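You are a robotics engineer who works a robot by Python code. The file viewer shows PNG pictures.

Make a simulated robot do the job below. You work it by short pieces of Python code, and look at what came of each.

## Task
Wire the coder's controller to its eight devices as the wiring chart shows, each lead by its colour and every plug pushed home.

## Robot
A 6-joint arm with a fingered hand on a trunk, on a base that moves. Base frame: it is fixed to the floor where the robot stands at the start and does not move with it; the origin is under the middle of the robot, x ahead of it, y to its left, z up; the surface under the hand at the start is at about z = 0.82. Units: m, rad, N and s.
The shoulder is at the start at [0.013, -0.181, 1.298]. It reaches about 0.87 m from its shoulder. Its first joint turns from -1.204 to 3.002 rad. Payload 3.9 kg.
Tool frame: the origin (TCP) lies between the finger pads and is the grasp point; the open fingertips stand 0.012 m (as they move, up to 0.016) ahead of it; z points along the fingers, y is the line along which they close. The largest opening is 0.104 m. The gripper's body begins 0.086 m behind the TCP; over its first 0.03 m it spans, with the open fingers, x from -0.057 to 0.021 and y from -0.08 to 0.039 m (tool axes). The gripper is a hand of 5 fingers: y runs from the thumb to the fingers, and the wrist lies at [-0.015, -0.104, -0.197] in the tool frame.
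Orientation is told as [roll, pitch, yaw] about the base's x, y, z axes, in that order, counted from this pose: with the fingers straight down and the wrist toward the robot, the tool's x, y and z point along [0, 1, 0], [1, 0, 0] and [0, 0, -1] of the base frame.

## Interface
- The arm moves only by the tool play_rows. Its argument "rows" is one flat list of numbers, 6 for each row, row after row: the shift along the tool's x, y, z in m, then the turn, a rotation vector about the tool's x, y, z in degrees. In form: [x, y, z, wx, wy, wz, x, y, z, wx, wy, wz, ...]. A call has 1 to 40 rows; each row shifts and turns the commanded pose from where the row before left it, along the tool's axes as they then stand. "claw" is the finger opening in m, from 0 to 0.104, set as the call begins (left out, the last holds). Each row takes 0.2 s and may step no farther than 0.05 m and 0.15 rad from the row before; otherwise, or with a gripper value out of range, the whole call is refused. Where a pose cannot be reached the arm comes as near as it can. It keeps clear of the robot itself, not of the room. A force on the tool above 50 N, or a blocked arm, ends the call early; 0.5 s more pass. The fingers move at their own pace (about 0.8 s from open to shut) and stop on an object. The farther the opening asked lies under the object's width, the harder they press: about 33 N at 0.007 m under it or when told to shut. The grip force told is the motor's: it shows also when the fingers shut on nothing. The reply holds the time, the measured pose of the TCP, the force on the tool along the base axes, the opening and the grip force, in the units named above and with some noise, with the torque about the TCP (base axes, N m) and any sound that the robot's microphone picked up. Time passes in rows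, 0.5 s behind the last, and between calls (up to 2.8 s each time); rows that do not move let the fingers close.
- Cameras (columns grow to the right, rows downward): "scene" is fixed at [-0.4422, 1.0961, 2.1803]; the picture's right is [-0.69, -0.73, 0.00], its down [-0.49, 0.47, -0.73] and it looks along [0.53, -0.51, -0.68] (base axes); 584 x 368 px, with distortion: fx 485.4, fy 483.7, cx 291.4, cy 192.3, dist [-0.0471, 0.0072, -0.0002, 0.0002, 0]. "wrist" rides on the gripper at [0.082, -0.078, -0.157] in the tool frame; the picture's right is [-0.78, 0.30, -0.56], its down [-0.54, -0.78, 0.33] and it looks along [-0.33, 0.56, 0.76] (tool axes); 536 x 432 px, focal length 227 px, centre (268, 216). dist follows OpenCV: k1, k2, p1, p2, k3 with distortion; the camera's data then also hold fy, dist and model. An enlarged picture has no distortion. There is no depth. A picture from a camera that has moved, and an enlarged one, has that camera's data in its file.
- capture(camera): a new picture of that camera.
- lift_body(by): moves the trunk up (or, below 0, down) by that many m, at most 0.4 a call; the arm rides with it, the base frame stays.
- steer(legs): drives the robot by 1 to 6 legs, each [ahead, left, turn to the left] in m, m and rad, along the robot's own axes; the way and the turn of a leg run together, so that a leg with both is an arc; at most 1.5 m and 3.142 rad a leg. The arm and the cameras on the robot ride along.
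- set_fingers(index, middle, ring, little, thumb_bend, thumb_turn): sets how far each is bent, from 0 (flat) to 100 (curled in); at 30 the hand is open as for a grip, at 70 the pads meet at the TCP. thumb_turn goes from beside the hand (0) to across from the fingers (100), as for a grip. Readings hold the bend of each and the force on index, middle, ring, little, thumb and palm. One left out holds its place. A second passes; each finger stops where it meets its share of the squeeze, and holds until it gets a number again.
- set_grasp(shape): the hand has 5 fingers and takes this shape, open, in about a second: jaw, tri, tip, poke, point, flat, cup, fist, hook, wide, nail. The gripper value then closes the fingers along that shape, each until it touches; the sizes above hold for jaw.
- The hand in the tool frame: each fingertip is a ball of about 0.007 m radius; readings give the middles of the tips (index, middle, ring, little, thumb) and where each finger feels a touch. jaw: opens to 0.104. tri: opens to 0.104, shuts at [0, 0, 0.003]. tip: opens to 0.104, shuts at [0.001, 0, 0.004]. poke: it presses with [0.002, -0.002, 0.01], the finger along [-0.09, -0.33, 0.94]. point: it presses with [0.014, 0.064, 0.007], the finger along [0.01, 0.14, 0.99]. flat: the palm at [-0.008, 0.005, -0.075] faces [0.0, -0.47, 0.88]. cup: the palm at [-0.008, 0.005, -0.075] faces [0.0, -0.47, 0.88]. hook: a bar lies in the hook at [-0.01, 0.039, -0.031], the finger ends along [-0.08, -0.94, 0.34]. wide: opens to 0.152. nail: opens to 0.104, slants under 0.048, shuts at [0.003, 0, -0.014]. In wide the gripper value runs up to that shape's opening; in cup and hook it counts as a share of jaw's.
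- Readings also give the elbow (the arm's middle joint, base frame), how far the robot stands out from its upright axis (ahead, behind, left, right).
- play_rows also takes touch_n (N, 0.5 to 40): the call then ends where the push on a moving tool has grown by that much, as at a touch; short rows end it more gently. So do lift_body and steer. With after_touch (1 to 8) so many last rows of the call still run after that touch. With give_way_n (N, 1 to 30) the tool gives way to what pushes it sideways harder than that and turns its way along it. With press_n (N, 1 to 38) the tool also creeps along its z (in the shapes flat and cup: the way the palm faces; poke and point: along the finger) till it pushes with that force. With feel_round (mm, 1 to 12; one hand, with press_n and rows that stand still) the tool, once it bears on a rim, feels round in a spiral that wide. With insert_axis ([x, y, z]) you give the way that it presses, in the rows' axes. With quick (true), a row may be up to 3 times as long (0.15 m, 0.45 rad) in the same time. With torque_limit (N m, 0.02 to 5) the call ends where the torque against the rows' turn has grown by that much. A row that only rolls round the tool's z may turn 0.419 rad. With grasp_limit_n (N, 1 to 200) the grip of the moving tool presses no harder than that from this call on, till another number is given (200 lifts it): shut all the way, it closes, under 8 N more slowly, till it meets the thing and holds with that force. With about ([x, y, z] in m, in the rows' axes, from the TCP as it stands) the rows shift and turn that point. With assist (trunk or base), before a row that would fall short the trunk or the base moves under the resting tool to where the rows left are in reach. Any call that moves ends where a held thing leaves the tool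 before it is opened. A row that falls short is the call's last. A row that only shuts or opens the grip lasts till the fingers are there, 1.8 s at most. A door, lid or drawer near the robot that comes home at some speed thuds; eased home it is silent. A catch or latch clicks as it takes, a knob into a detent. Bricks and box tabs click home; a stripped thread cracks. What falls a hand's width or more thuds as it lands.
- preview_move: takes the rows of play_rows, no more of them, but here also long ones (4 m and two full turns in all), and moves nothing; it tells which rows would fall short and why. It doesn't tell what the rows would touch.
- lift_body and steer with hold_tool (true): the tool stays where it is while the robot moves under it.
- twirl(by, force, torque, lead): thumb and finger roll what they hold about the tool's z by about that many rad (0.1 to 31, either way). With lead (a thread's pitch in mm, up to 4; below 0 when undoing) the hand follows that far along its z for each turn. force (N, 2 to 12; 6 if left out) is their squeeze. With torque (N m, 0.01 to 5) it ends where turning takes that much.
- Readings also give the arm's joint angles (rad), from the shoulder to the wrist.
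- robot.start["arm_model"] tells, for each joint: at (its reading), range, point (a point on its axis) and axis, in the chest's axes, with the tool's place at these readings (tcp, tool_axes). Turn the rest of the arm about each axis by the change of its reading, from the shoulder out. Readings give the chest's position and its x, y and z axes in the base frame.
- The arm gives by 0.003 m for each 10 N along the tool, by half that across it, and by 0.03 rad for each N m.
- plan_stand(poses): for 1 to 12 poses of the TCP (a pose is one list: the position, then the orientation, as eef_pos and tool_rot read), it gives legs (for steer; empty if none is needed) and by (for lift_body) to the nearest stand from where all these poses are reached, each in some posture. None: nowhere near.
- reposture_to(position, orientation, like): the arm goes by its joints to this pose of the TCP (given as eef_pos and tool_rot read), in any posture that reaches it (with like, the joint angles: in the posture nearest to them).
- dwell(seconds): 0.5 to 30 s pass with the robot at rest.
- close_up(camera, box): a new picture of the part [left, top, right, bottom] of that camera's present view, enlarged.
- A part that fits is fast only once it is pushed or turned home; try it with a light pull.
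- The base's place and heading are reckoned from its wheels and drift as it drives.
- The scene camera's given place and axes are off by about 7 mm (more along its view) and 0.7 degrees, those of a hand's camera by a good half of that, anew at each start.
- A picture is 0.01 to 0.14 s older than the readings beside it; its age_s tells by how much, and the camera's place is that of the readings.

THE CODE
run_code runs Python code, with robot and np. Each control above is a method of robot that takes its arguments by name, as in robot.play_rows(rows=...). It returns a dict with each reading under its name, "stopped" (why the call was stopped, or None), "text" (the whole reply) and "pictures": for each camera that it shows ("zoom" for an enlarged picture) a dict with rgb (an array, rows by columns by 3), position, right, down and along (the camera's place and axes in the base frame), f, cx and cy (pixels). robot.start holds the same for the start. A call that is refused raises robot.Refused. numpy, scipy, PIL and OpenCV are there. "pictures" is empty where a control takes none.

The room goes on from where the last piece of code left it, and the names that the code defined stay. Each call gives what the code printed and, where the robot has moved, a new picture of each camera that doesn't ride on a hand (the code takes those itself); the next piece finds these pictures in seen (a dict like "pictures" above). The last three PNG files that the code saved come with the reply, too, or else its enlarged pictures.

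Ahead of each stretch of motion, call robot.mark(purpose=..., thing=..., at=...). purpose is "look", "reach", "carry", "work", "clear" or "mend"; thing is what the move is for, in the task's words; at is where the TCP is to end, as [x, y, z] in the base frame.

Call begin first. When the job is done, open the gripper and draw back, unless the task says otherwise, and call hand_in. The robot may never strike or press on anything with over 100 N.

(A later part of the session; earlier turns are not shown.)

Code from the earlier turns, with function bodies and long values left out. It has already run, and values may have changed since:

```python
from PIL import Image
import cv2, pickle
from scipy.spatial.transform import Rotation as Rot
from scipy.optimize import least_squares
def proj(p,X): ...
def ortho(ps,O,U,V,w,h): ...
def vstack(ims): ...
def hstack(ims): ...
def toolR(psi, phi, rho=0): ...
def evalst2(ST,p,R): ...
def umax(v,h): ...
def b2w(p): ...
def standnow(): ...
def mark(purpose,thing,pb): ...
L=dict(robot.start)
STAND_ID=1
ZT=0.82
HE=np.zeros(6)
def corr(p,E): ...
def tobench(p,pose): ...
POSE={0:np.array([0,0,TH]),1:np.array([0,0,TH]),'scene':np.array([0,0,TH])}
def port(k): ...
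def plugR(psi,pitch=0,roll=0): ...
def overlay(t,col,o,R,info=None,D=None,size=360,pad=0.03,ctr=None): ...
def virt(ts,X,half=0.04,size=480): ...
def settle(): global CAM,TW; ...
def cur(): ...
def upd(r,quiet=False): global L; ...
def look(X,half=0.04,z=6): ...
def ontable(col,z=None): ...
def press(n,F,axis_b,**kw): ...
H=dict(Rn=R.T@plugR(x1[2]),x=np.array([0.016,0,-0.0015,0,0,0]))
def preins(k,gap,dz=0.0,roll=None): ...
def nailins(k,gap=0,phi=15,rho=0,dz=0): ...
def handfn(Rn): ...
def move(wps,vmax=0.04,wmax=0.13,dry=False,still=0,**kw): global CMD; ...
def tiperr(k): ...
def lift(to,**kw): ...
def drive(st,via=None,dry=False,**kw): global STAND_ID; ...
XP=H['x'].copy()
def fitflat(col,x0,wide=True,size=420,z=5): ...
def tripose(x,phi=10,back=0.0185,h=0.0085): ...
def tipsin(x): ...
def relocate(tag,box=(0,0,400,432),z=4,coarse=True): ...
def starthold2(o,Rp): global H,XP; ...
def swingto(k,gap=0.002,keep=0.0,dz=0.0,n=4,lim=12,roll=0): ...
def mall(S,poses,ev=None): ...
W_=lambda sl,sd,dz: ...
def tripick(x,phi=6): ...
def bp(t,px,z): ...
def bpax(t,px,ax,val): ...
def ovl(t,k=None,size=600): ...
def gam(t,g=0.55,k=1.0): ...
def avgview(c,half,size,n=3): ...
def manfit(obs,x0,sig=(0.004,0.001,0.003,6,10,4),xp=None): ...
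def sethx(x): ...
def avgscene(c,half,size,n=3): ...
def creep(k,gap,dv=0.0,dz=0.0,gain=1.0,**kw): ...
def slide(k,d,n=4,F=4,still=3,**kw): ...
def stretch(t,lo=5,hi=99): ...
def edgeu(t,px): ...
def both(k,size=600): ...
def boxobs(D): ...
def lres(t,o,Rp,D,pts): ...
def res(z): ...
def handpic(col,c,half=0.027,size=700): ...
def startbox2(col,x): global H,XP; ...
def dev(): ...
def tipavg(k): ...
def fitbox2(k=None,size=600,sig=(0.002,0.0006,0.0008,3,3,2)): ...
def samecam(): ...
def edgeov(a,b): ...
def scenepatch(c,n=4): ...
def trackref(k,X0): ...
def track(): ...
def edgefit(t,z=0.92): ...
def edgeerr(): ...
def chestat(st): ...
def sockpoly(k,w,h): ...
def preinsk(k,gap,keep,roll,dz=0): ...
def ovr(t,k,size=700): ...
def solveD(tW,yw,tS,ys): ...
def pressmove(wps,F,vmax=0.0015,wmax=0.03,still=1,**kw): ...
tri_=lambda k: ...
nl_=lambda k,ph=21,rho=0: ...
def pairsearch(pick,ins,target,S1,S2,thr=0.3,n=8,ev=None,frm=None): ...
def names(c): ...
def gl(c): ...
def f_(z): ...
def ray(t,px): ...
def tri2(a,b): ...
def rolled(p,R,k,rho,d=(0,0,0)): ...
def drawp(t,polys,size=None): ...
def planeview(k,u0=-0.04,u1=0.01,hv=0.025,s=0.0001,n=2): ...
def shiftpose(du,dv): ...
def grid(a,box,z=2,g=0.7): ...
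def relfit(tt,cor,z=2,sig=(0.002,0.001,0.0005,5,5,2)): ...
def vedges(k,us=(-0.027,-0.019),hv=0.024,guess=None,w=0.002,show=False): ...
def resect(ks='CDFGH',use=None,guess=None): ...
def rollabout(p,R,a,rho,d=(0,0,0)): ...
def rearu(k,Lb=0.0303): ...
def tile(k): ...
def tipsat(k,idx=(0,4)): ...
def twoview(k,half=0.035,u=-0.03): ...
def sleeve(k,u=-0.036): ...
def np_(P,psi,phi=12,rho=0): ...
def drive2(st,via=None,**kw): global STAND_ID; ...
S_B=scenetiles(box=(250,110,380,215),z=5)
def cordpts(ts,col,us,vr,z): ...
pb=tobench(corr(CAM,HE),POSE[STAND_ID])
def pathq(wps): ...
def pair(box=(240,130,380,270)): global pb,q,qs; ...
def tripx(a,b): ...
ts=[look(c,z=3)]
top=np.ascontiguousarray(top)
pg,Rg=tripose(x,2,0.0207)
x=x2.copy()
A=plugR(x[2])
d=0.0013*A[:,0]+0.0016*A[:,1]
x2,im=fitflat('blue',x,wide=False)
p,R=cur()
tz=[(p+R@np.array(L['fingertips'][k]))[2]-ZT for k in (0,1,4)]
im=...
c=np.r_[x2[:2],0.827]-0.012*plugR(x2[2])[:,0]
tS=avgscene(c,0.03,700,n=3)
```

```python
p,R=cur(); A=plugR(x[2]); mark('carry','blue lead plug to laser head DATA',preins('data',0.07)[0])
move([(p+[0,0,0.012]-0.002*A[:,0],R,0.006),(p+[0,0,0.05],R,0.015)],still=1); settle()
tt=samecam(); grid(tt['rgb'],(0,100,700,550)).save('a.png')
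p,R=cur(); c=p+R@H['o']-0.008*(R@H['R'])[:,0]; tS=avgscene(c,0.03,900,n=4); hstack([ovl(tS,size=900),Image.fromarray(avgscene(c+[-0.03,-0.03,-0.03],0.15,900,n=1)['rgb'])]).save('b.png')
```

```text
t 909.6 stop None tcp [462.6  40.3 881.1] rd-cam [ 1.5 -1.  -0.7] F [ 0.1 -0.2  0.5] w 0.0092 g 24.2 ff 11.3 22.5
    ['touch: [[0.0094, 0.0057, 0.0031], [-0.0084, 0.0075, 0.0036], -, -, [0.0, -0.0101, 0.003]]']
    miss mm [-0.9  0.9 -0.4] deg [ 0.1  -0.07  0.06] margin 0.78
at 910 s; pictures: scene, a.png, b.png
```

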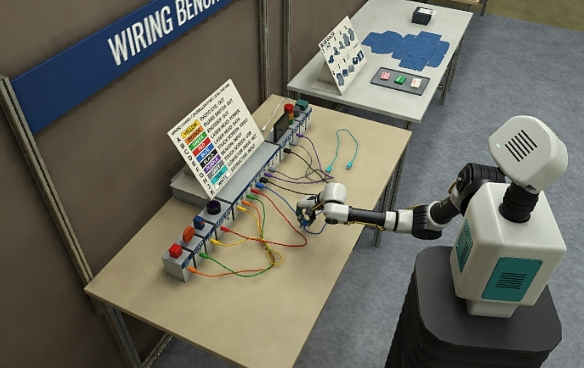

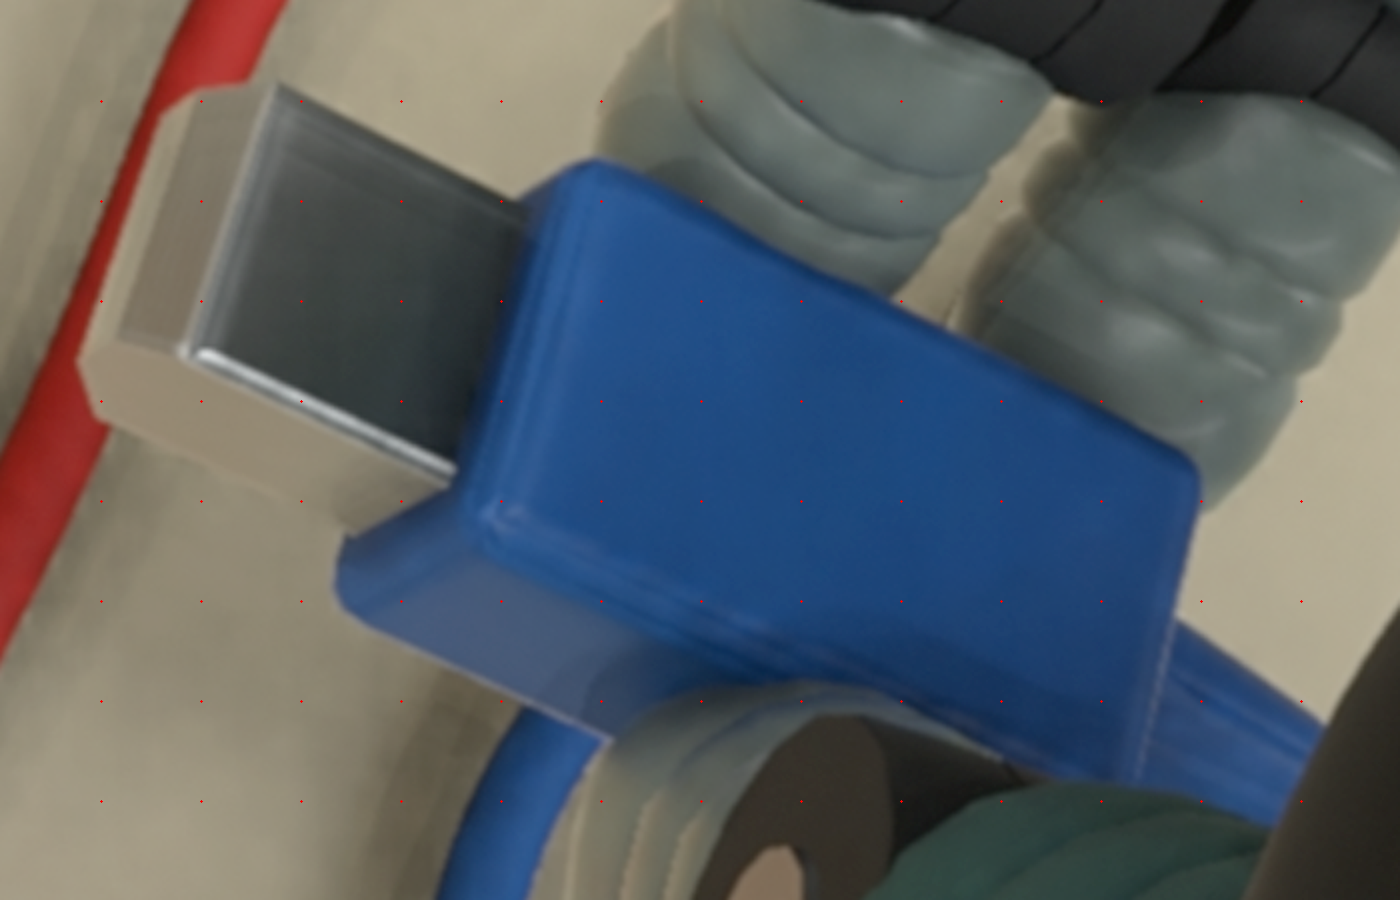

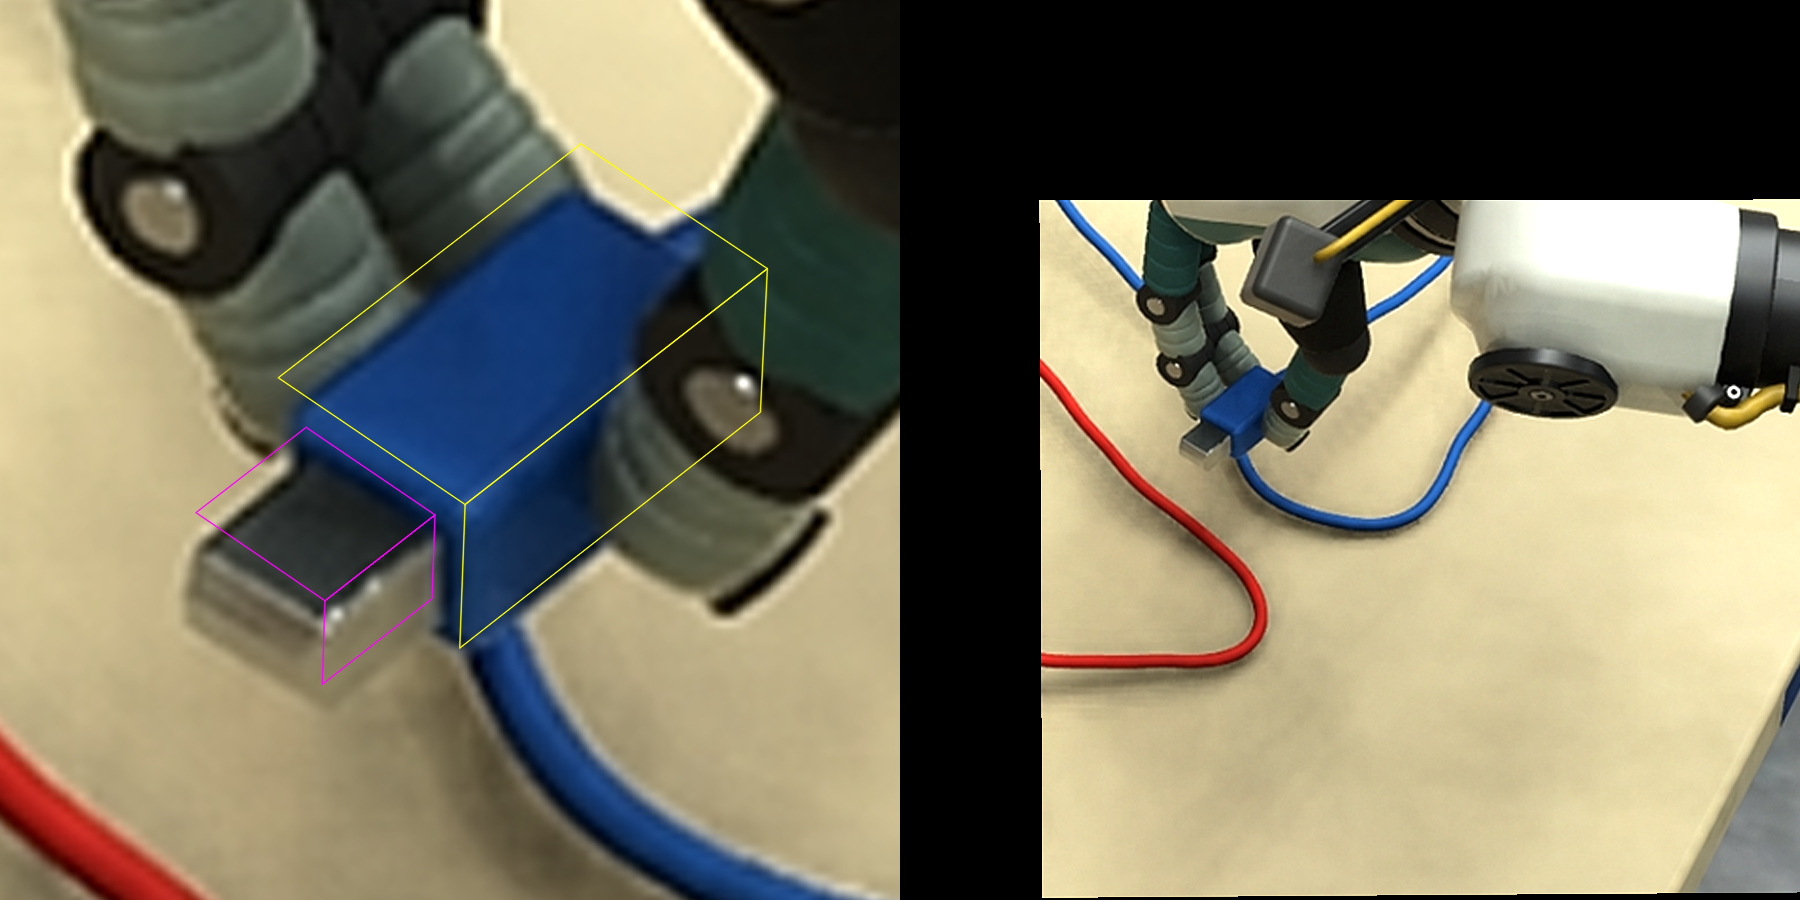

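```python
FX=np.array([(10.8,-5.8,4.05),(10.8,5.8,4.05),(0,-5.8,4.05),(0,5.8,4.05),(0,5.8,-4.05),(-0.8,-7.6,6.2),(-0.6,7.8,-6.3),(-29.7,-7.8,6.3),(12.8,5,-3.2),(-30,4,6.3)])/1000
FREF=np.array([(307,63),(198,325),(553,205),(462,470),(355,520),(620,157),(340,578),(1213,515),(97,330),(1140,778)],float)
def px2(P): return (np.array(P,float)-0.5)/2+[0,100]
# rebuild the first plug's reference view
p,R=cur(); pbc=tobench(corr(CAM,HE),POSE[STAND_ID]); Rold=Rot.from_euler('ZYX',[-0.224,-2.143,179.983],degrees=True).as_matrix()
mid_old=np.array([0.0,0.0012,0.0031]); o_old=p+R@(mid_old+Rold@np.array([0.0201,-0.0011,-0.0014])); Rp_old=R@Rold
tref=virt([dict(pbc)],o_old-0.011*Rp_old[:,0],0.027,700); FB=px2(FREF)-proj(tref,FX@Rp_old.T+o_old); print(FB.round(1))
def absfit(tt,picks,sig=(0.003,0.002,0.001,6,6,3),x0=None):
    fn,mid=handfn(H['Rn']); x0=XP if x0 is None else x0; idx=[i for i,q_ in enumerate(picks) if q_ is not None]; Y=px2([picks[i] for i in idx])-FB[idx]
    def res(x):
        o,Rq=fn(x); r=(proj(tt,FX[idx]@Rq.T+o)-Y)/1.5
        if 9 in idx: r[-1]=[r[-1]@[0.96,0.28],0]
        return np.r_[r.ravel(),(x-x0)/np.array(sig)]
    so=least_squares(res,x0,x_scale='jac',loss='soft_l1'); C=np.linalg.inv(so.jac.T@so.jac)
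    print('x',(so.x*[1000,1000,1000,1,1,1]).round(1),'sd',(np.sqrt(np.diag(C))*[1000,1000,1000,1,1,1]).round(1),'res',so.fun.round(1)); return so.x
xn=absfit(tt,[(277,82),(186,352),(530,207),(456,478),(355,533),(598,160),(335,590),(1200,478),(78,362),(1138,778)]); print(XP)
sethx(xn); ovl(gam(tt,0.7),size=800).save('a.png')
```

```text
[[-7.4 -1. ]
 [-3.6 -3. ]
 [-5.  -1.4]
 [ 3.8 -1.1]
 [-3.9  1.8]
 [-1.5 -3.3]
 [ 3.6 -1.2]
 [-8.2 -2.4]
 [ 2.7 -1. ]
 [-2.5 -4.7]]
x [19.6 -1.  -0.7  0.5 -0.1  1.3] sd [0.3 0.3 0.5 0.3 0.6 0.7] res [ 0.2 -0.4 -0.1  0.   0.2  0.4  0.1  1.2 -2.2  0.1 -0.8 -0.9  0.5  0.7  0.6 -0.2  1.2 -0.6 -0.6  0.   0.1 -0.1 -0.   0.1 -0.   0.4]
[ 0.019 -0.001 -0.001  0.     0.     0.   ]
at 910 s; pictures: a.png
```

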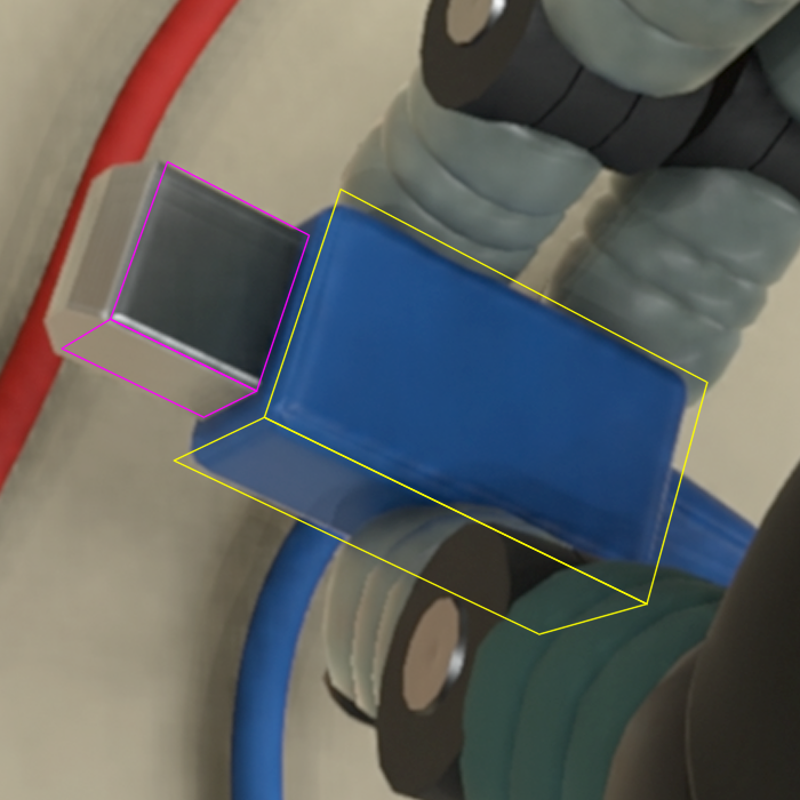

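```python
def losgap(S,p,R,X):
    m,Q,W=evalst2(S,p,R); d=S_B[0]['position']-X; d/=np.linalg.norm(d); out=[]
    for w in W:
        pts=np.vstack([np.linspace(w[i],w[i+1],8) for i in (2,3,4)]); out.append(np.linalg.norm(np.cross(pts-X,d),axis=1).min())
    return np.array(out)
print('at E',losgap([(0.046,0.231,29.3,0.026)],*preins('E',0.005),port('E')))
S=np.array([(umax(v,h)-du,v,h,lf) for du in (0.003,0.03) for v in np.arange(0.24,0.60,0.03) for h in (20,25,30,35,40,45) for lf in (0.055,0.025,0.0)])
m=mall(S,[preins('data',g) for g in (0.06,0.0,-0.02)]+[nailins('data',0.02,21,5)],evalst2); lg=losgap(S,*preins('data',0.005),port('data'))
for j in np.argsort(-m)[:5]: print(S[j].round(3),m[j].round(2),lg[j].round(3))
ok=np.where(m>0.2)[0]
for j in ok[np.argsort(-lg[ok])][:6]: print(' los',S[j].round(3),m[j].round(2),lg[j].round(3))
```

```text
at E [0.054]
[ 0.02   0.42  45.     0.055] 0.25 0.042
[ 0.009  0.45  45.     0.   ] 0.24 0.042
[ 0.009  0.45  45.     0.025] 0.22 0.042
[ 0.02   0.42  45.     0.025] 0.19 0.042
[ 0.001  0.48  45.     0.   ] 0.19 0.042
 los [ 0.02   0.42  45.     0.055] 0.25 0.042
 los [ 0.009  0.45  45.     0.025] 0.22 0.042
 los [ 0.009  0.45  45.     0.   ] 0.24 0.042
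at 910 s; pictures: none, as the robot has not moved
```

```python
for h in (25,30,35,40,45,50,55):
    for lf in (0.03,0.0,-0.04):
        S=np.array([(umax(v,h)-0.002,v,h,lf) for v in np.arange(0.27,0.55,0.03)])
        print(h,lf,'u',S[0,0].round(3),S[4,0].round(3),'home',mall(S,[preins('data',-0.018)],evalst2).round(2),'pre',mall(S,[preins('data',0.05)],evalst2).round(2))
print(Rot.from_matrix(preins('data',0)[1]).as_euler('ZYX',degrees=True))
```

```text
25 0.03 u 0.046 0.036 home [-1.   -0.19 -0.01  0.07 -0.13 -1.   -1.   -1.   -1.   -1.  ] pre [0.18 0.2  0.23 0.23 0.27 0.34 0.41 0.39 0.3  0.21]
25 0.0 u 0.046 0.036 home [ 0.01  0.13  0.2   0.25  0.15 -0.26 -1.   -1.   -1.   -1.  ] pre [0.14 0.14 0.15 0.15 0.19 0.25 0.32 0.38 0.44 0.37]
25 -0.04 u 0.046 0.036 home [ 0.23  0.26  0.27  0.27  0.33  0.15 -0.17 -1.   -1.   -1.  ] pre [0.05 0.05 0.05 0.06 0.09 0.15 0.21 0.27 0.32 0.38]
30 0.03 u 0.043 0.036 home [ 0.01  0.13  0.2   0.25  0.18 -0.24 -1.   -1.   -1.   -1.  ] pre [0.17 0.17 0.17 0.18 0.22 0.28 0.35 0.41 0.42 0.34]
30 0.0 u 0.043 0.036 home [ 0.21  0.29  0.32  0.33  0.34  0.15 -0.24 -1.   -1.   -1.  ] pre [0.09 0.09 0.09 0.1  0.13 0.2  0.26 0.32 0.38 0.42]
30 -0.04 u 0.043 0.036 home [ 0.21  0.2   0.2   0.21  0.26  0.34  0.18 -0.05 -1.   -1.  ] pre [-1.   -1.   -1.    0.    0.03  0.09  0.15  0.21  0.27  0.32]
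35 0.03 u 0.041 0.036 home [ 0.22  0.3   0.35  0.36  0.36  0.17 -0.23 -1.   -1.   -1.  ] pre [0.11 0.11 0.12 0.13 0.16 0.23 0.3  0.36 0.43 0.37]
35 0.0 u 0.041 0.036 home [ 0.26  0.25  0.25  0.27  0.3   0.34  0.17 -0.16 -1.   -1.  ] pre [0.03 0.03 0.04 0.05 0.08 0.15 0.21 0.27 0.34 0.4 ]
35 -0.04 u 0.041 0.036 home [ 0.14  0.14  0.14  0.15  0.19  0.28  0.33  0.2   0.04 -1.  ] pre [-1.   -1.   -1.   -1.   -1.    0.04  0.11  0.17  0.23  0.29]
40 0.03 u 0.039 0.036 home [ 0.28  0.28  0.29  0.3   0.34  0.31  0.15 -1.   -1.   -1.  ] pre [0.06 0.06 0.07 0.09 0.13 0.2  0.27 0.34 0.4  0.35]
40 0.0 u 0.039 0.036 home [ 0.19  0.19  0.19  0.21  0.24  0.34  0.28  0.14 -0.1  -1.  ] pre [-1.   -1.   -1.    0.01  0.05  0.12  0.19  0.26  0.33  0.33]
40 -0.04 u 0.039 0.036 home [0.08 0.08 0.08 0.1  0.13 0.22 0.3  0.27 0.17 0.06] pre [-1.   -1.   -1.   -1.   -1.    0.02  0.1   0.17  0.25  0.24]
45 0.03 u 0.039 0.036 home [ 0.22  0.22  0.23  0.25  0.29  0.35  0.23  0.09 -1.   -1.  ] pre [0.01 0.02 0.04 0.08 0.13 0.21 0.29 0.36 0.32 0.28]
45 0.0 u 0.039 0.036 home [ 0.12  0.13  0.14  0.16  0.2   0.29  0.3   0.21  0.1  -0.11] pre [-1.   -1.   -1.    0.    0.07  0.16  0.24  0.27  0.22  0.18]
45 -0.04 u 0.039 0.036 home [0.01 0.02 0.03 0.05 0.1  0.18 0.26 0.26 0.19 0.12] pre [-1.   -1.   -1.   -1.    0.09  0.19  0.15  0.04 -0.14 -1.  ]
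50 0.03 u 0.04 0.036 home [ 0.16  0.17  0.19  0.22  0.28  0.33  0.25  0.15  0.01 -1.  ] pre [-1.    0.    0.05  0.12  0.22  0.27  0.24  0.2   0.17  0.14]
50 0.0 u 0.04 0.036 home [0.07 0.08 0.11 0.14 0.2  0.29 0.26 0.2  0.13 0.04] pre [-1.   -1.   -1.    0.1   0.13  0.06 -0.03 -1.   -1.   -1.  ]
50 -0.04 u 0.04 0.036 home [-1.   -1.    0.01  0.06  0.13  0.21  0.21  0.17  0.13  0.09] pre [-1.   -1.   -1.   -0.04 -1.   -1.   -1.   -1.   -1.   -1.  ]
55 0.03 u 0.042 0.036 home [ 0.12  0.15  0.19  0.25  0.3   0.26  0.22  0.16  0.07 -0.1 ] pre [-1.    0.06  0.16  0.15 -0.06 -1.   -1.   -1.   -1.   -1.  ]
55 0.0 u 0.042 0.036 home [0.04 0.07 0.13 0.21 0.2  0.18 0.16 0.14 0.1  0.05] pre [-1.    0.04  0.07 -1.   -1.   -1.   -1.   -1.   -1.   -1.  ]
55 -0.04 u 0.042 0.036 home [-1.   -1.    0.18  0.06 -1.   -1.   -0.15 -0.12 -0.07 -0.04] pre [-1.   -0.03 -1.   -1.   -1.   -1.   -1.   -1.   -1.   -1.  ]
[ -3.277  -2.221 178.541]
at 910 s; pictures: none, as the robot has not moved
```

```python
stT=(0.036,0.385,30); s=standnow()
for P,psi in (((0.56,0.11,0.912),45),((0.58,0.12,0.912),40),((0.60,0.13,0.912),35),((0.58,0.12,0.912),30)):
    pose=(np.array(P),toolR(psi,2)); S=[tuple(s+(np.r_[stT,0.055]-s)*a) for a in (0,0.33,0.66,1)]+[(*stT,0.015)]
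    print(P,psi,mall(S,[pose],evalst2).round(2))
drive(stT,dry=True)
```

```text
(0.56, 0.11, 0.912) 45 [0.31 0.3  0.53 0.45 0.17]
(0.58, 0.12, 0.912) 40 [0.38 0.3  0.44 0.47 0.37]
(0.6, 0.13, 0.912) 35 [-0.    0.32  0.38  0.41  0.3 ]
(0.58, 0.12, 0.912) 30 [0.21 0.3  0.39 0.35 0.24]
   drive clearance 0.022 tcp u 0.463..0.665 end [0.665 0.233 0.881]
at 910 s; pictures: none, as the robot has not moved
```

```python
p,R=cur()
move([(p+[0.03,0.02,0.027],toolR(62,2),0.015),(np.array([0.575,0.118,0.914]),toolR(40,2),0.015)],wmax=0.1)
drive2(stT,hold_tool=True)
pair(box=(200,150,330,270))
```

```text
t 912.5 stop None tcp [575.3 120.7 914.7] rd-cam [ 0.7 -2.7 -2.1] F [ 0.2  0.5 -0.2] w 0.0094 g 24.0 ff 11.0 22.4
    ['touch: [[0.0097, 0.006, 0.0038], [-0.0067, 0.0081, 0.0034], -, -, [-0.0003, -0.01, 0.0025]]']
    miss mm [0.3 2.7 0.7] deg [0.03 0.18 0.25] margin 0.55
   drive clearance 0.022 tcp u 0.575..0.762 end [0.762 0.332 0.915]
Traceback (most recent call last):
  File "code481", line 3, in <module>
    drive2(stT,hold_tool=True)
    ~~~~~~^^^^^^^^^^^^^^^^^^^^
  File "code447", line 7, in drive2
    if T[:,0].max()>max(0.68,p[0]+0.001) and p[2]<1.05: raise Stop('tcp near devices')
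                                                        ^^^^^^^^^^^^^^^^^^^^^^^^^^^^^^
Stop: tcp near devices
at 912 s; pictures: scene
```

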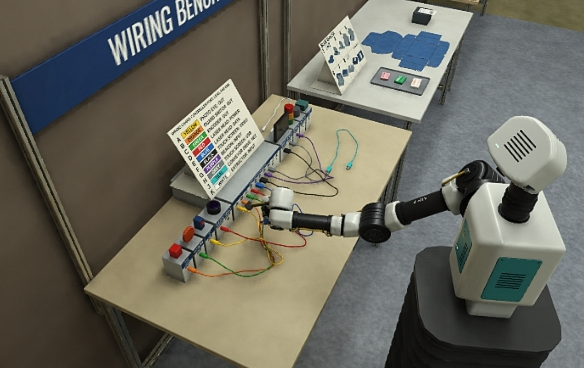

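```python
v=relocate('atT',box=(0,0,400,432)); settle(); print(cur()[0],standnow())
tD=stretch(avgview(port('data'),0.02,700,n=2),1,99.5); tt2=samecam()
hstack([drawp(tD,[(sockpoly('data',0.0132,0.009),(0,255,255))]),Image.fromarray(edgeov(tt['rgb'],tt2['rgb']))]).save('a.png')
```

```text
coarse score 1.9 of 4: yaw 0.2 du -3 dv -1
located; shift mm [-0.5  0.5] yaw 0.00 stand [-0.133  0.301 19.759  0.055] resid dv,dz {'data': (0.0, 0.0)}
[0.572 0.12  0.915] [-0.133  0.301 19.759  0.055]
at 912 s; pictures: a.png
```

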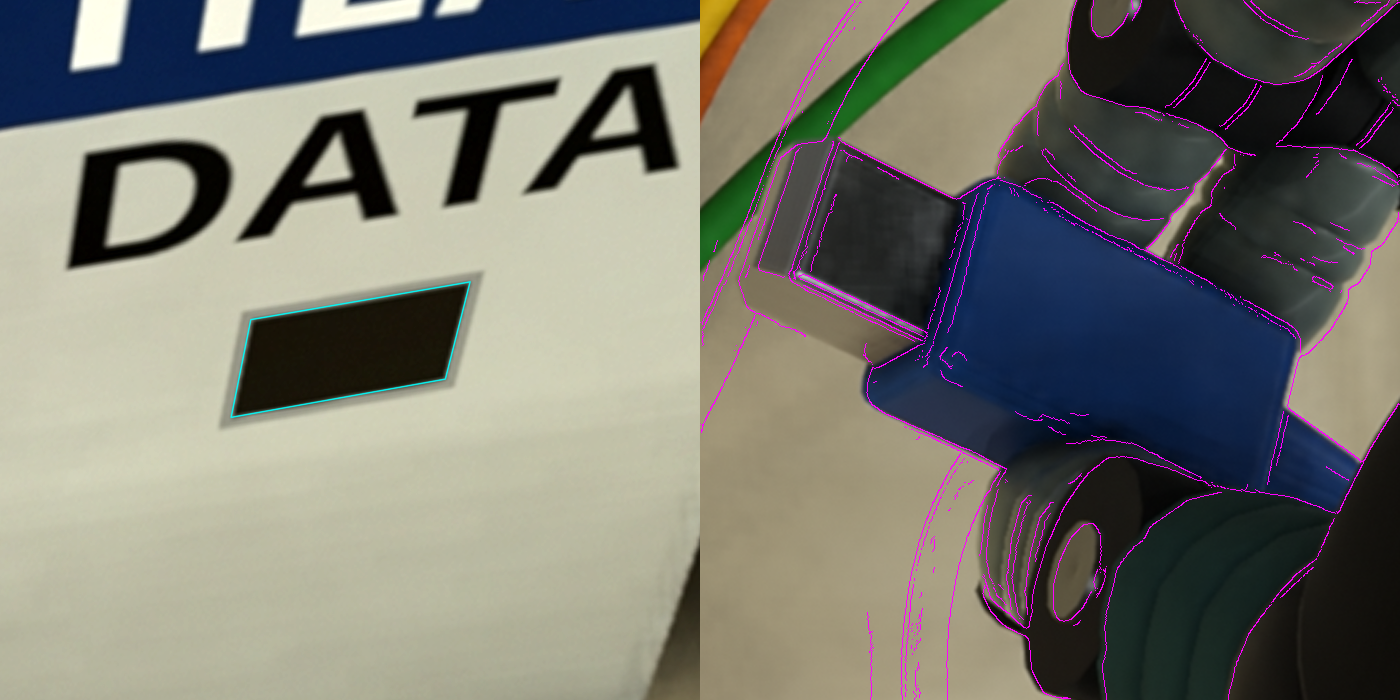

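```python
drive(stT,hold_tool=True)
pair(box=(200,150,330,270))
```

```text
drive clearance 0.022 tcp u 0.572..0.762 end [0.762 0.332 0.915]
t 916.7 stop None tcp [571.3 122.5 915.1] rd-cam [ 1.5 -1.9 -1.1] F [ 0.5 -0.1 -0.4] w 0.0078 g 24.0 ff 11.3 23.3
    ['touch: [[0.0108, 0.0074, 0.0041], [-0.0053, 0.0072, 0.0033], -, -, [0.0012, -0.0104, 0.003]]']
   stand [ 0.037  0.385 30.531  0.055]
at 917 s; pictures: scene, a.png
```

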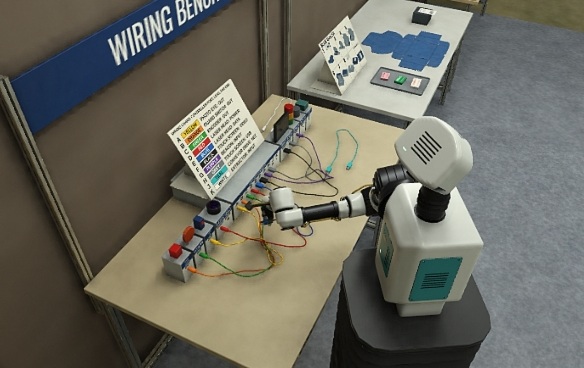

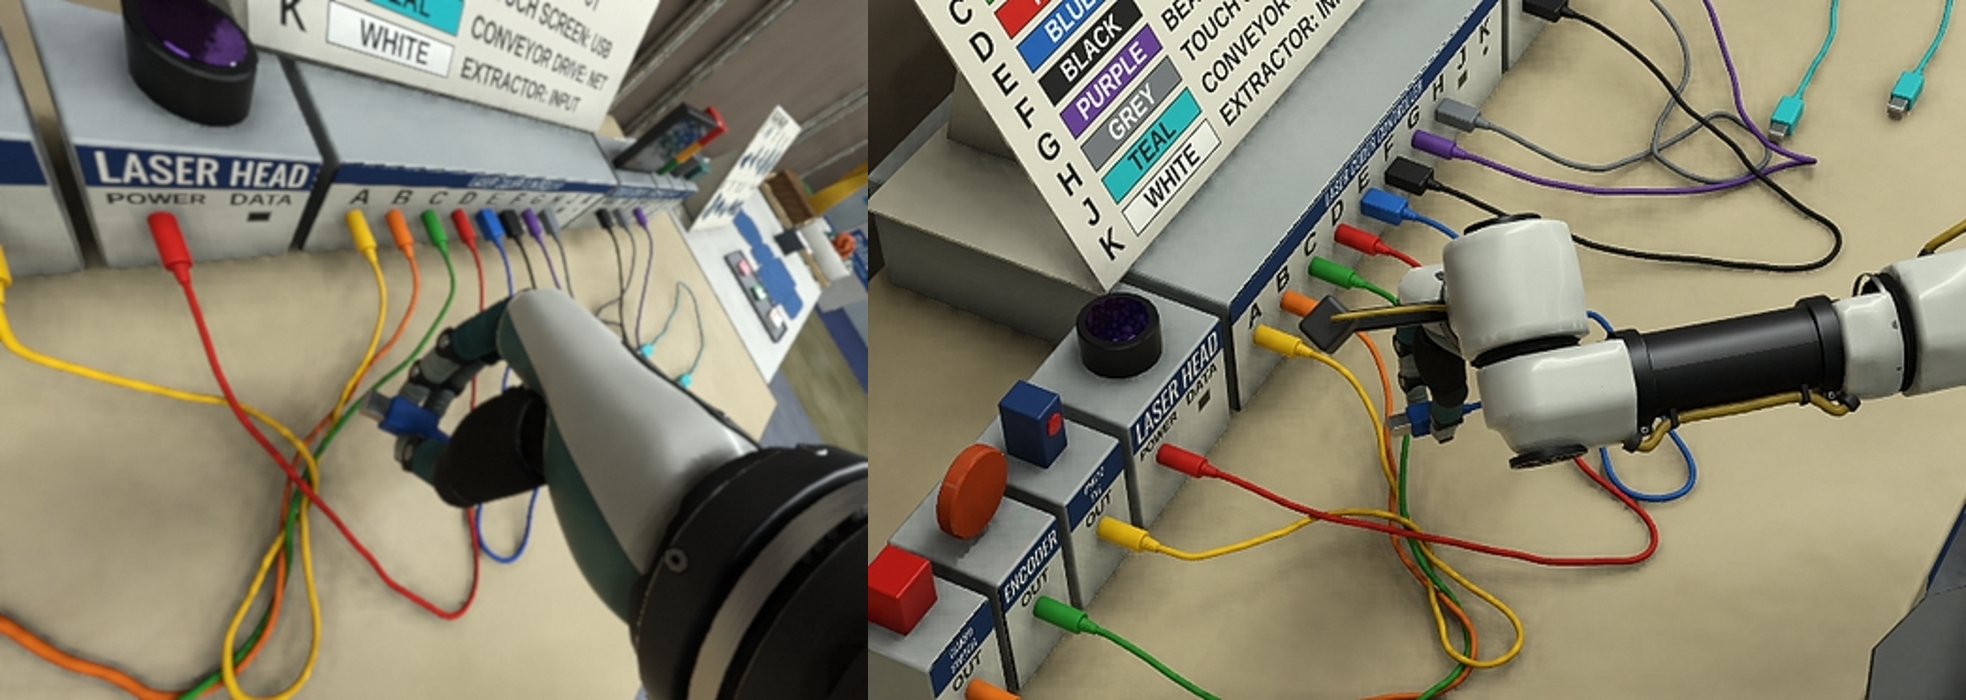

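```python
v=relocate('atT2',box=(0,0,400,432)); settle(); print(cur()[0],standnow(),L['fingertips'])
tt2=samecam(); p,R=cur(); c=p+R@H['o']-0.008*(R@H['R'])[:,0]; tS=avgscene(c,0.03,700,n=4)
hstack([ovl(tS,size=700),Image.fromarray(edgeov(tt['rgb'],tt2['rgb']))]).save('a.png'); print(tS['right'],tS['down'])
```

```text
coarse score 1.0 of 2: yaw 0.0 du 2 dv -2
located; shift mm [0.  0.3] yaw 0.00 stand [ 0.039  0.383 30.531  0.055] resid dv,dz {'data': (0.0, 0.0)}
[0.573 0.121 0.915] [ 0.039  0.383 30.531  0.055] [[0.0102, 0.011, 0.0039], [-0.0061, 0.0114, 0.0038], [-0.0245, -0.0043, -0.0651], [-0.0369, -0.0052, -0.0705], [0.0007, -0.0143, 0.0025]]
[-0.883 -0.468 -0.029] [-0.32   0.647 -0.692]
at 917 s; pictures: a.png
```

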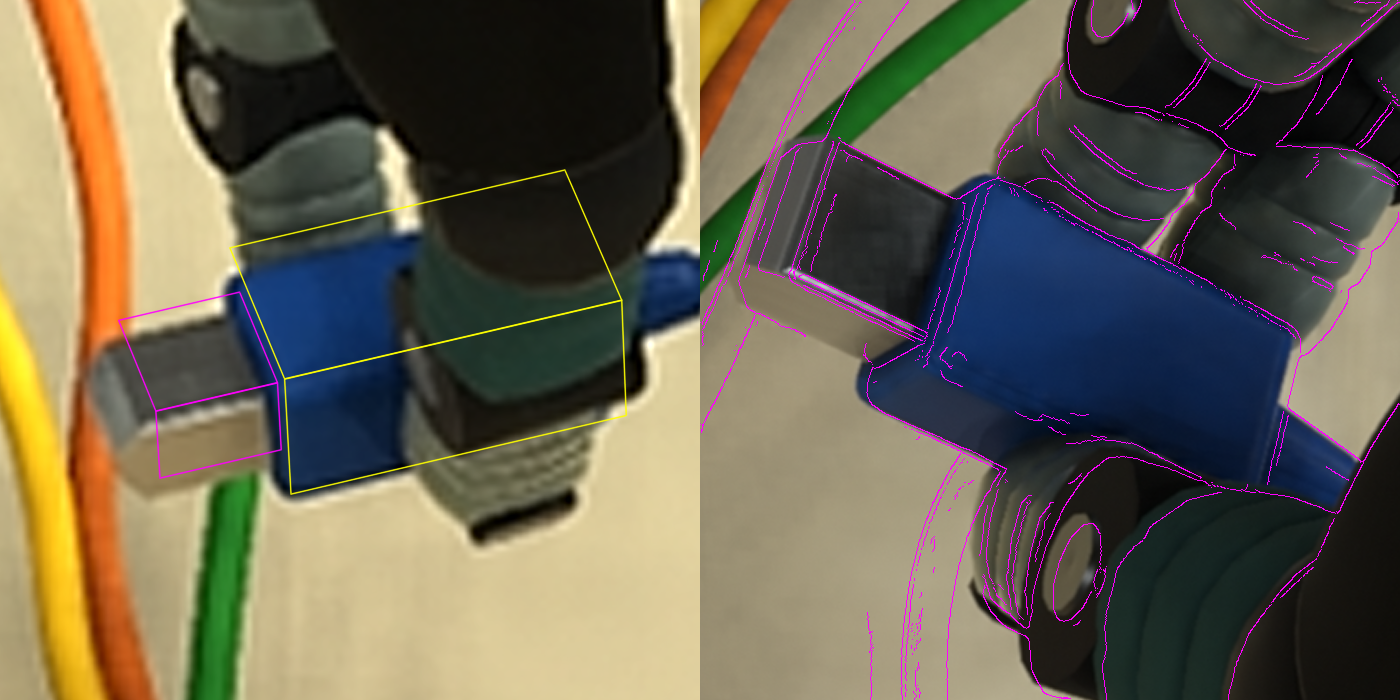

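```python
sethx(H['x']+[0.0006,0,0,0,0,0])
p1,R1=preins('data',0.062,dz=0.041)
move([(p1,R1,0.012)],wmax=0.09)
lift(0.015)
Image.fromarray(CAM['rgb']).resize((1072,864)).save('a.png')
```

```text
t 919.4 stop None tcp [640.1 145.9 914.7] rd-cam [-0.5 -3.3  0.6] F [-0.5 -0.2  0.4] w 0.0078 g 23.9 ff 11.3 23.2
    ['touch: [[0.0106, 0.0079, 0.0039], [-0.0061, 0.0079, 0.0029], -, -, [0.0014, -0.0103, 0.0032]]']
    miss mm [ 0.9  1.9 -0.9] deg [-0.07 -0.09 -0.01] margin 0.13
t 920.5 stop None tcp [641.5 143.5 875.8] rd-cam [-0.  -1.3  0.7] F [-0.1 -0.6 -0.1] w 0.0081 g 23.6 ff 11.7 23.1
    ['touch: [[0.0103, 0.0072, 0.0036], [-0.0064, 0.0078, 0.003], -, -, [0.001, -0.0101, 0.0032]]']
at 921 s; pictures: scene, a.png
```

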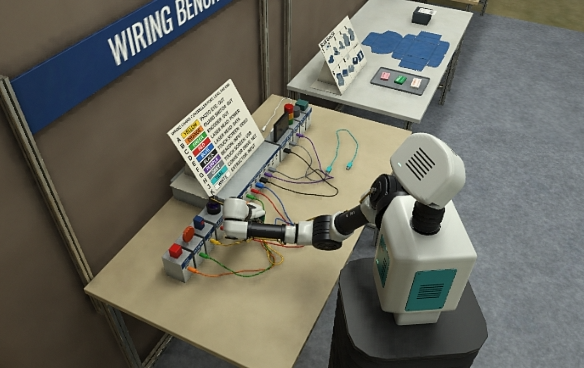

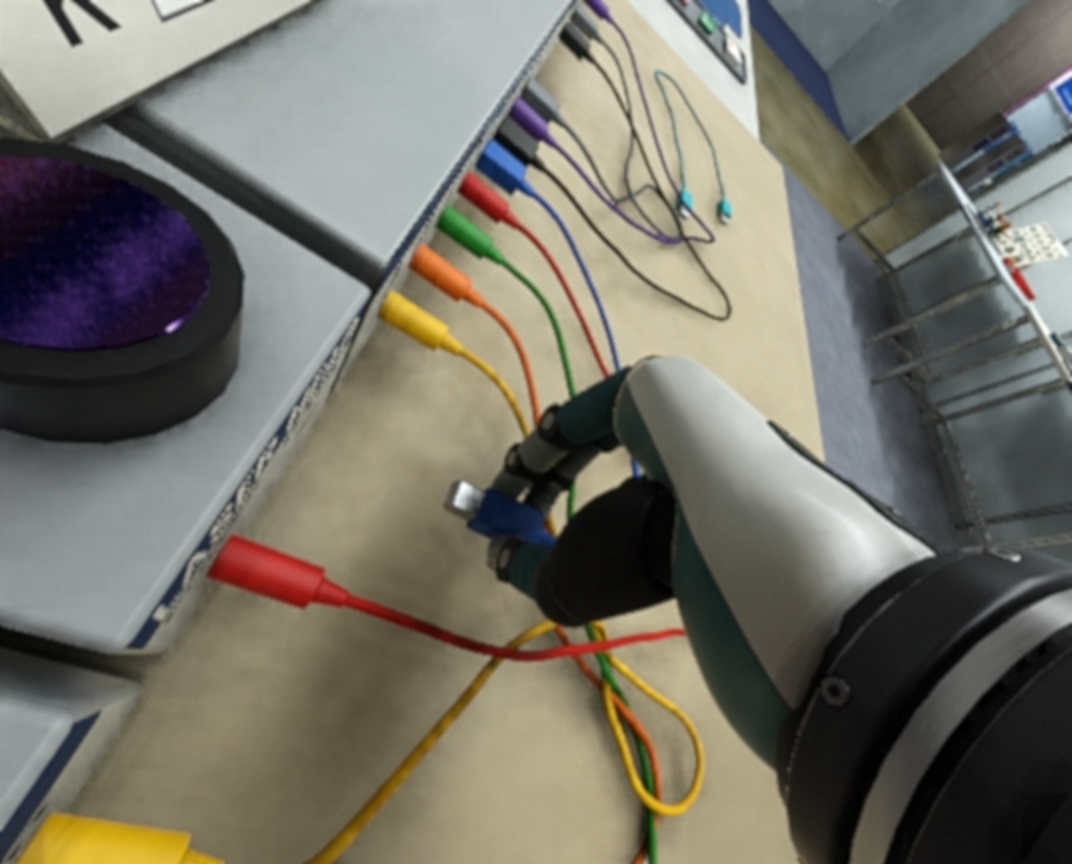

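```python
settle(); tiperr('data'); print(tobench(corr(CAM,HE),POSE[STAND_ID])['position'])
ks=['photo','power','data','A','B','C','D','E']
PV={k:planeview(k,hv=0.02,u0=-0.035,u1=0.008) for k in ks}
def tile(k):
    im=PV[k].copy(); im=np.clip(im*1.3,0,255).astype(np.uint8); cv2.line(im,(80,0),(80,399),(255,0,255),1); cv2.line(im,(0,200),(im.shape[1],200),(255,0,255),1); cv2.putText(im,k,(280,30),0,1,(0,0,0),2); return Image.fromarray(im)
vstack([hstack([tile(k) for k in ks[:4]]),hstack([tile(k) for k in ks[4:]])]).save('a.png')
tt=samecam(); grid(tt['rgb'],(0,100,700,550)).save('b.png')
p,R=cur(); c=p+R@H['o']-0.008*(R@H['R'])[:,0]; ovl(avgscene(c,0.03,700,n=3),size=700).save('c.png')
```

```text
tip - socket mm [-60.4   0.8   1.2] yaw,pitch,roll [-0.1  0.   0. ]
[0.722 0.22  1.042]
at 921 s; pictures: a.png, b.png, c.png
```

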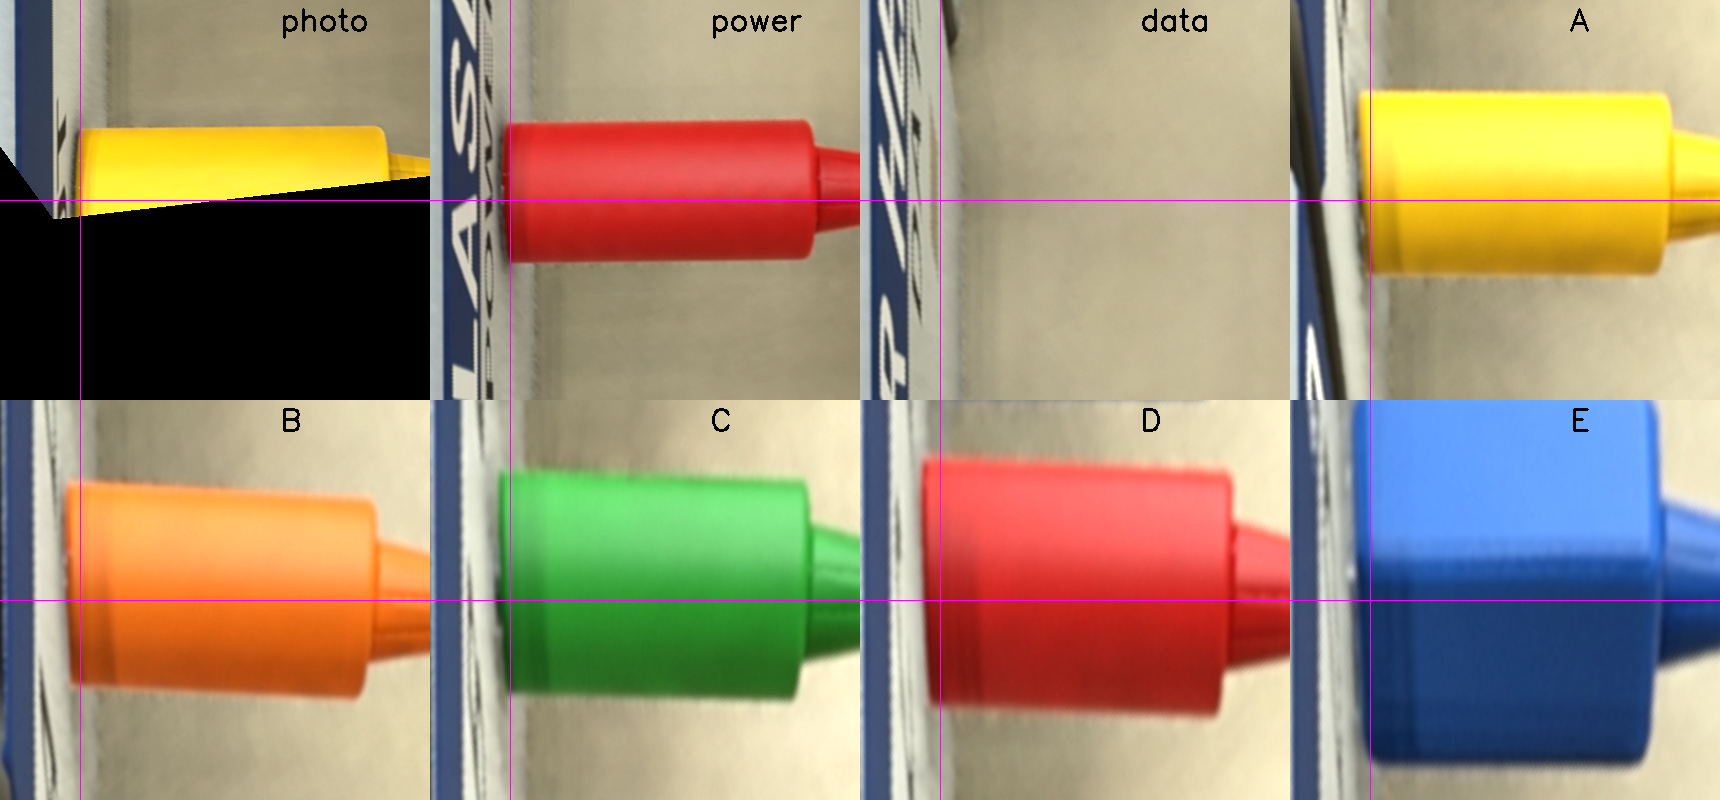

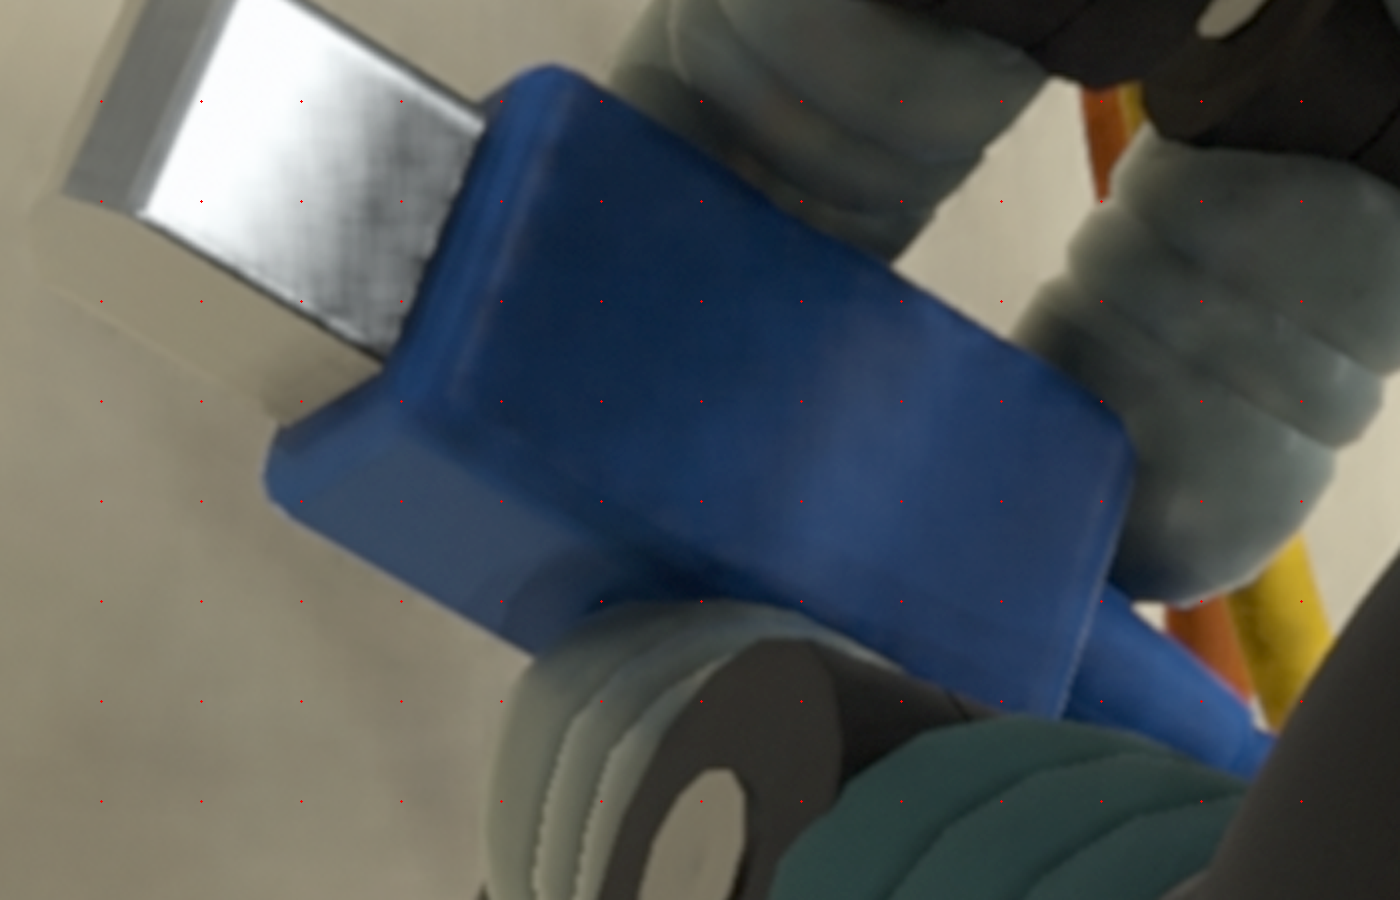

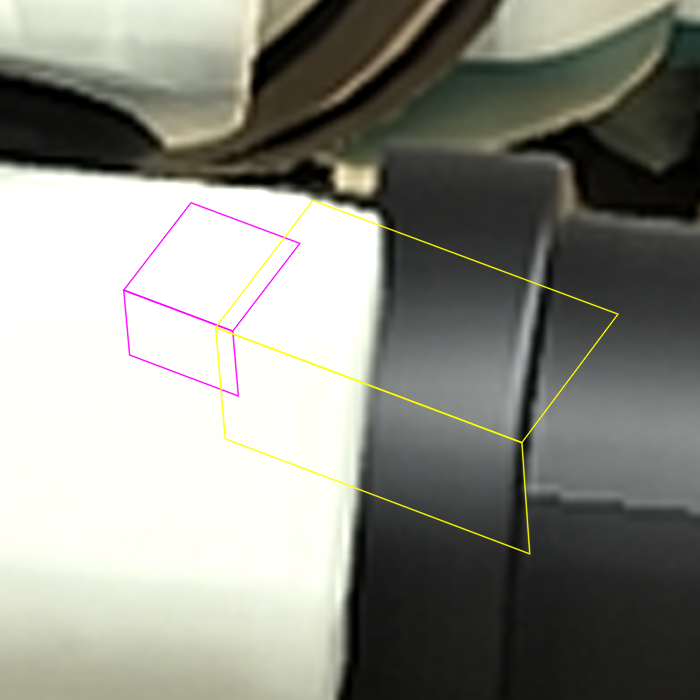

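```python
upd(robot.dwell(seconds=0.5)); print(L['fingertips'],L['finger forces'])
tt=samecam(); grid(tt['rgb'],(0,50,700,500)).save('b.png')
```

```text
t 921.5 stop None tcp [640.7 144.8 875.5] rd-cam [ 0.4 -3.2 -2. ] F [-0.5 -0.3 -0.6] w 0.0102 g 17.1 ff 7.6 15.2
    ['mean force: [-0.06, -0.06, 0.09]', 'touch: [[0.0103, 0.0077, 0.0037], [-0.0071, 0.011, 0.0052], -, -, [0.0013, -0.0083, 0.003]]']
[[0.0112, 0.012, 0.0042], [-0.0099, 0.0123, 0.0038], [-0.0245, -0.0043, -0.0651], [-0.0369, -0.0052, -0.0705], [0.0006, -0.0133, 0.0017]] [7.6, 9.4, 0.1, 0.0, 15.2, 0.0]
at 922 s; pictures: scene, b.png
```

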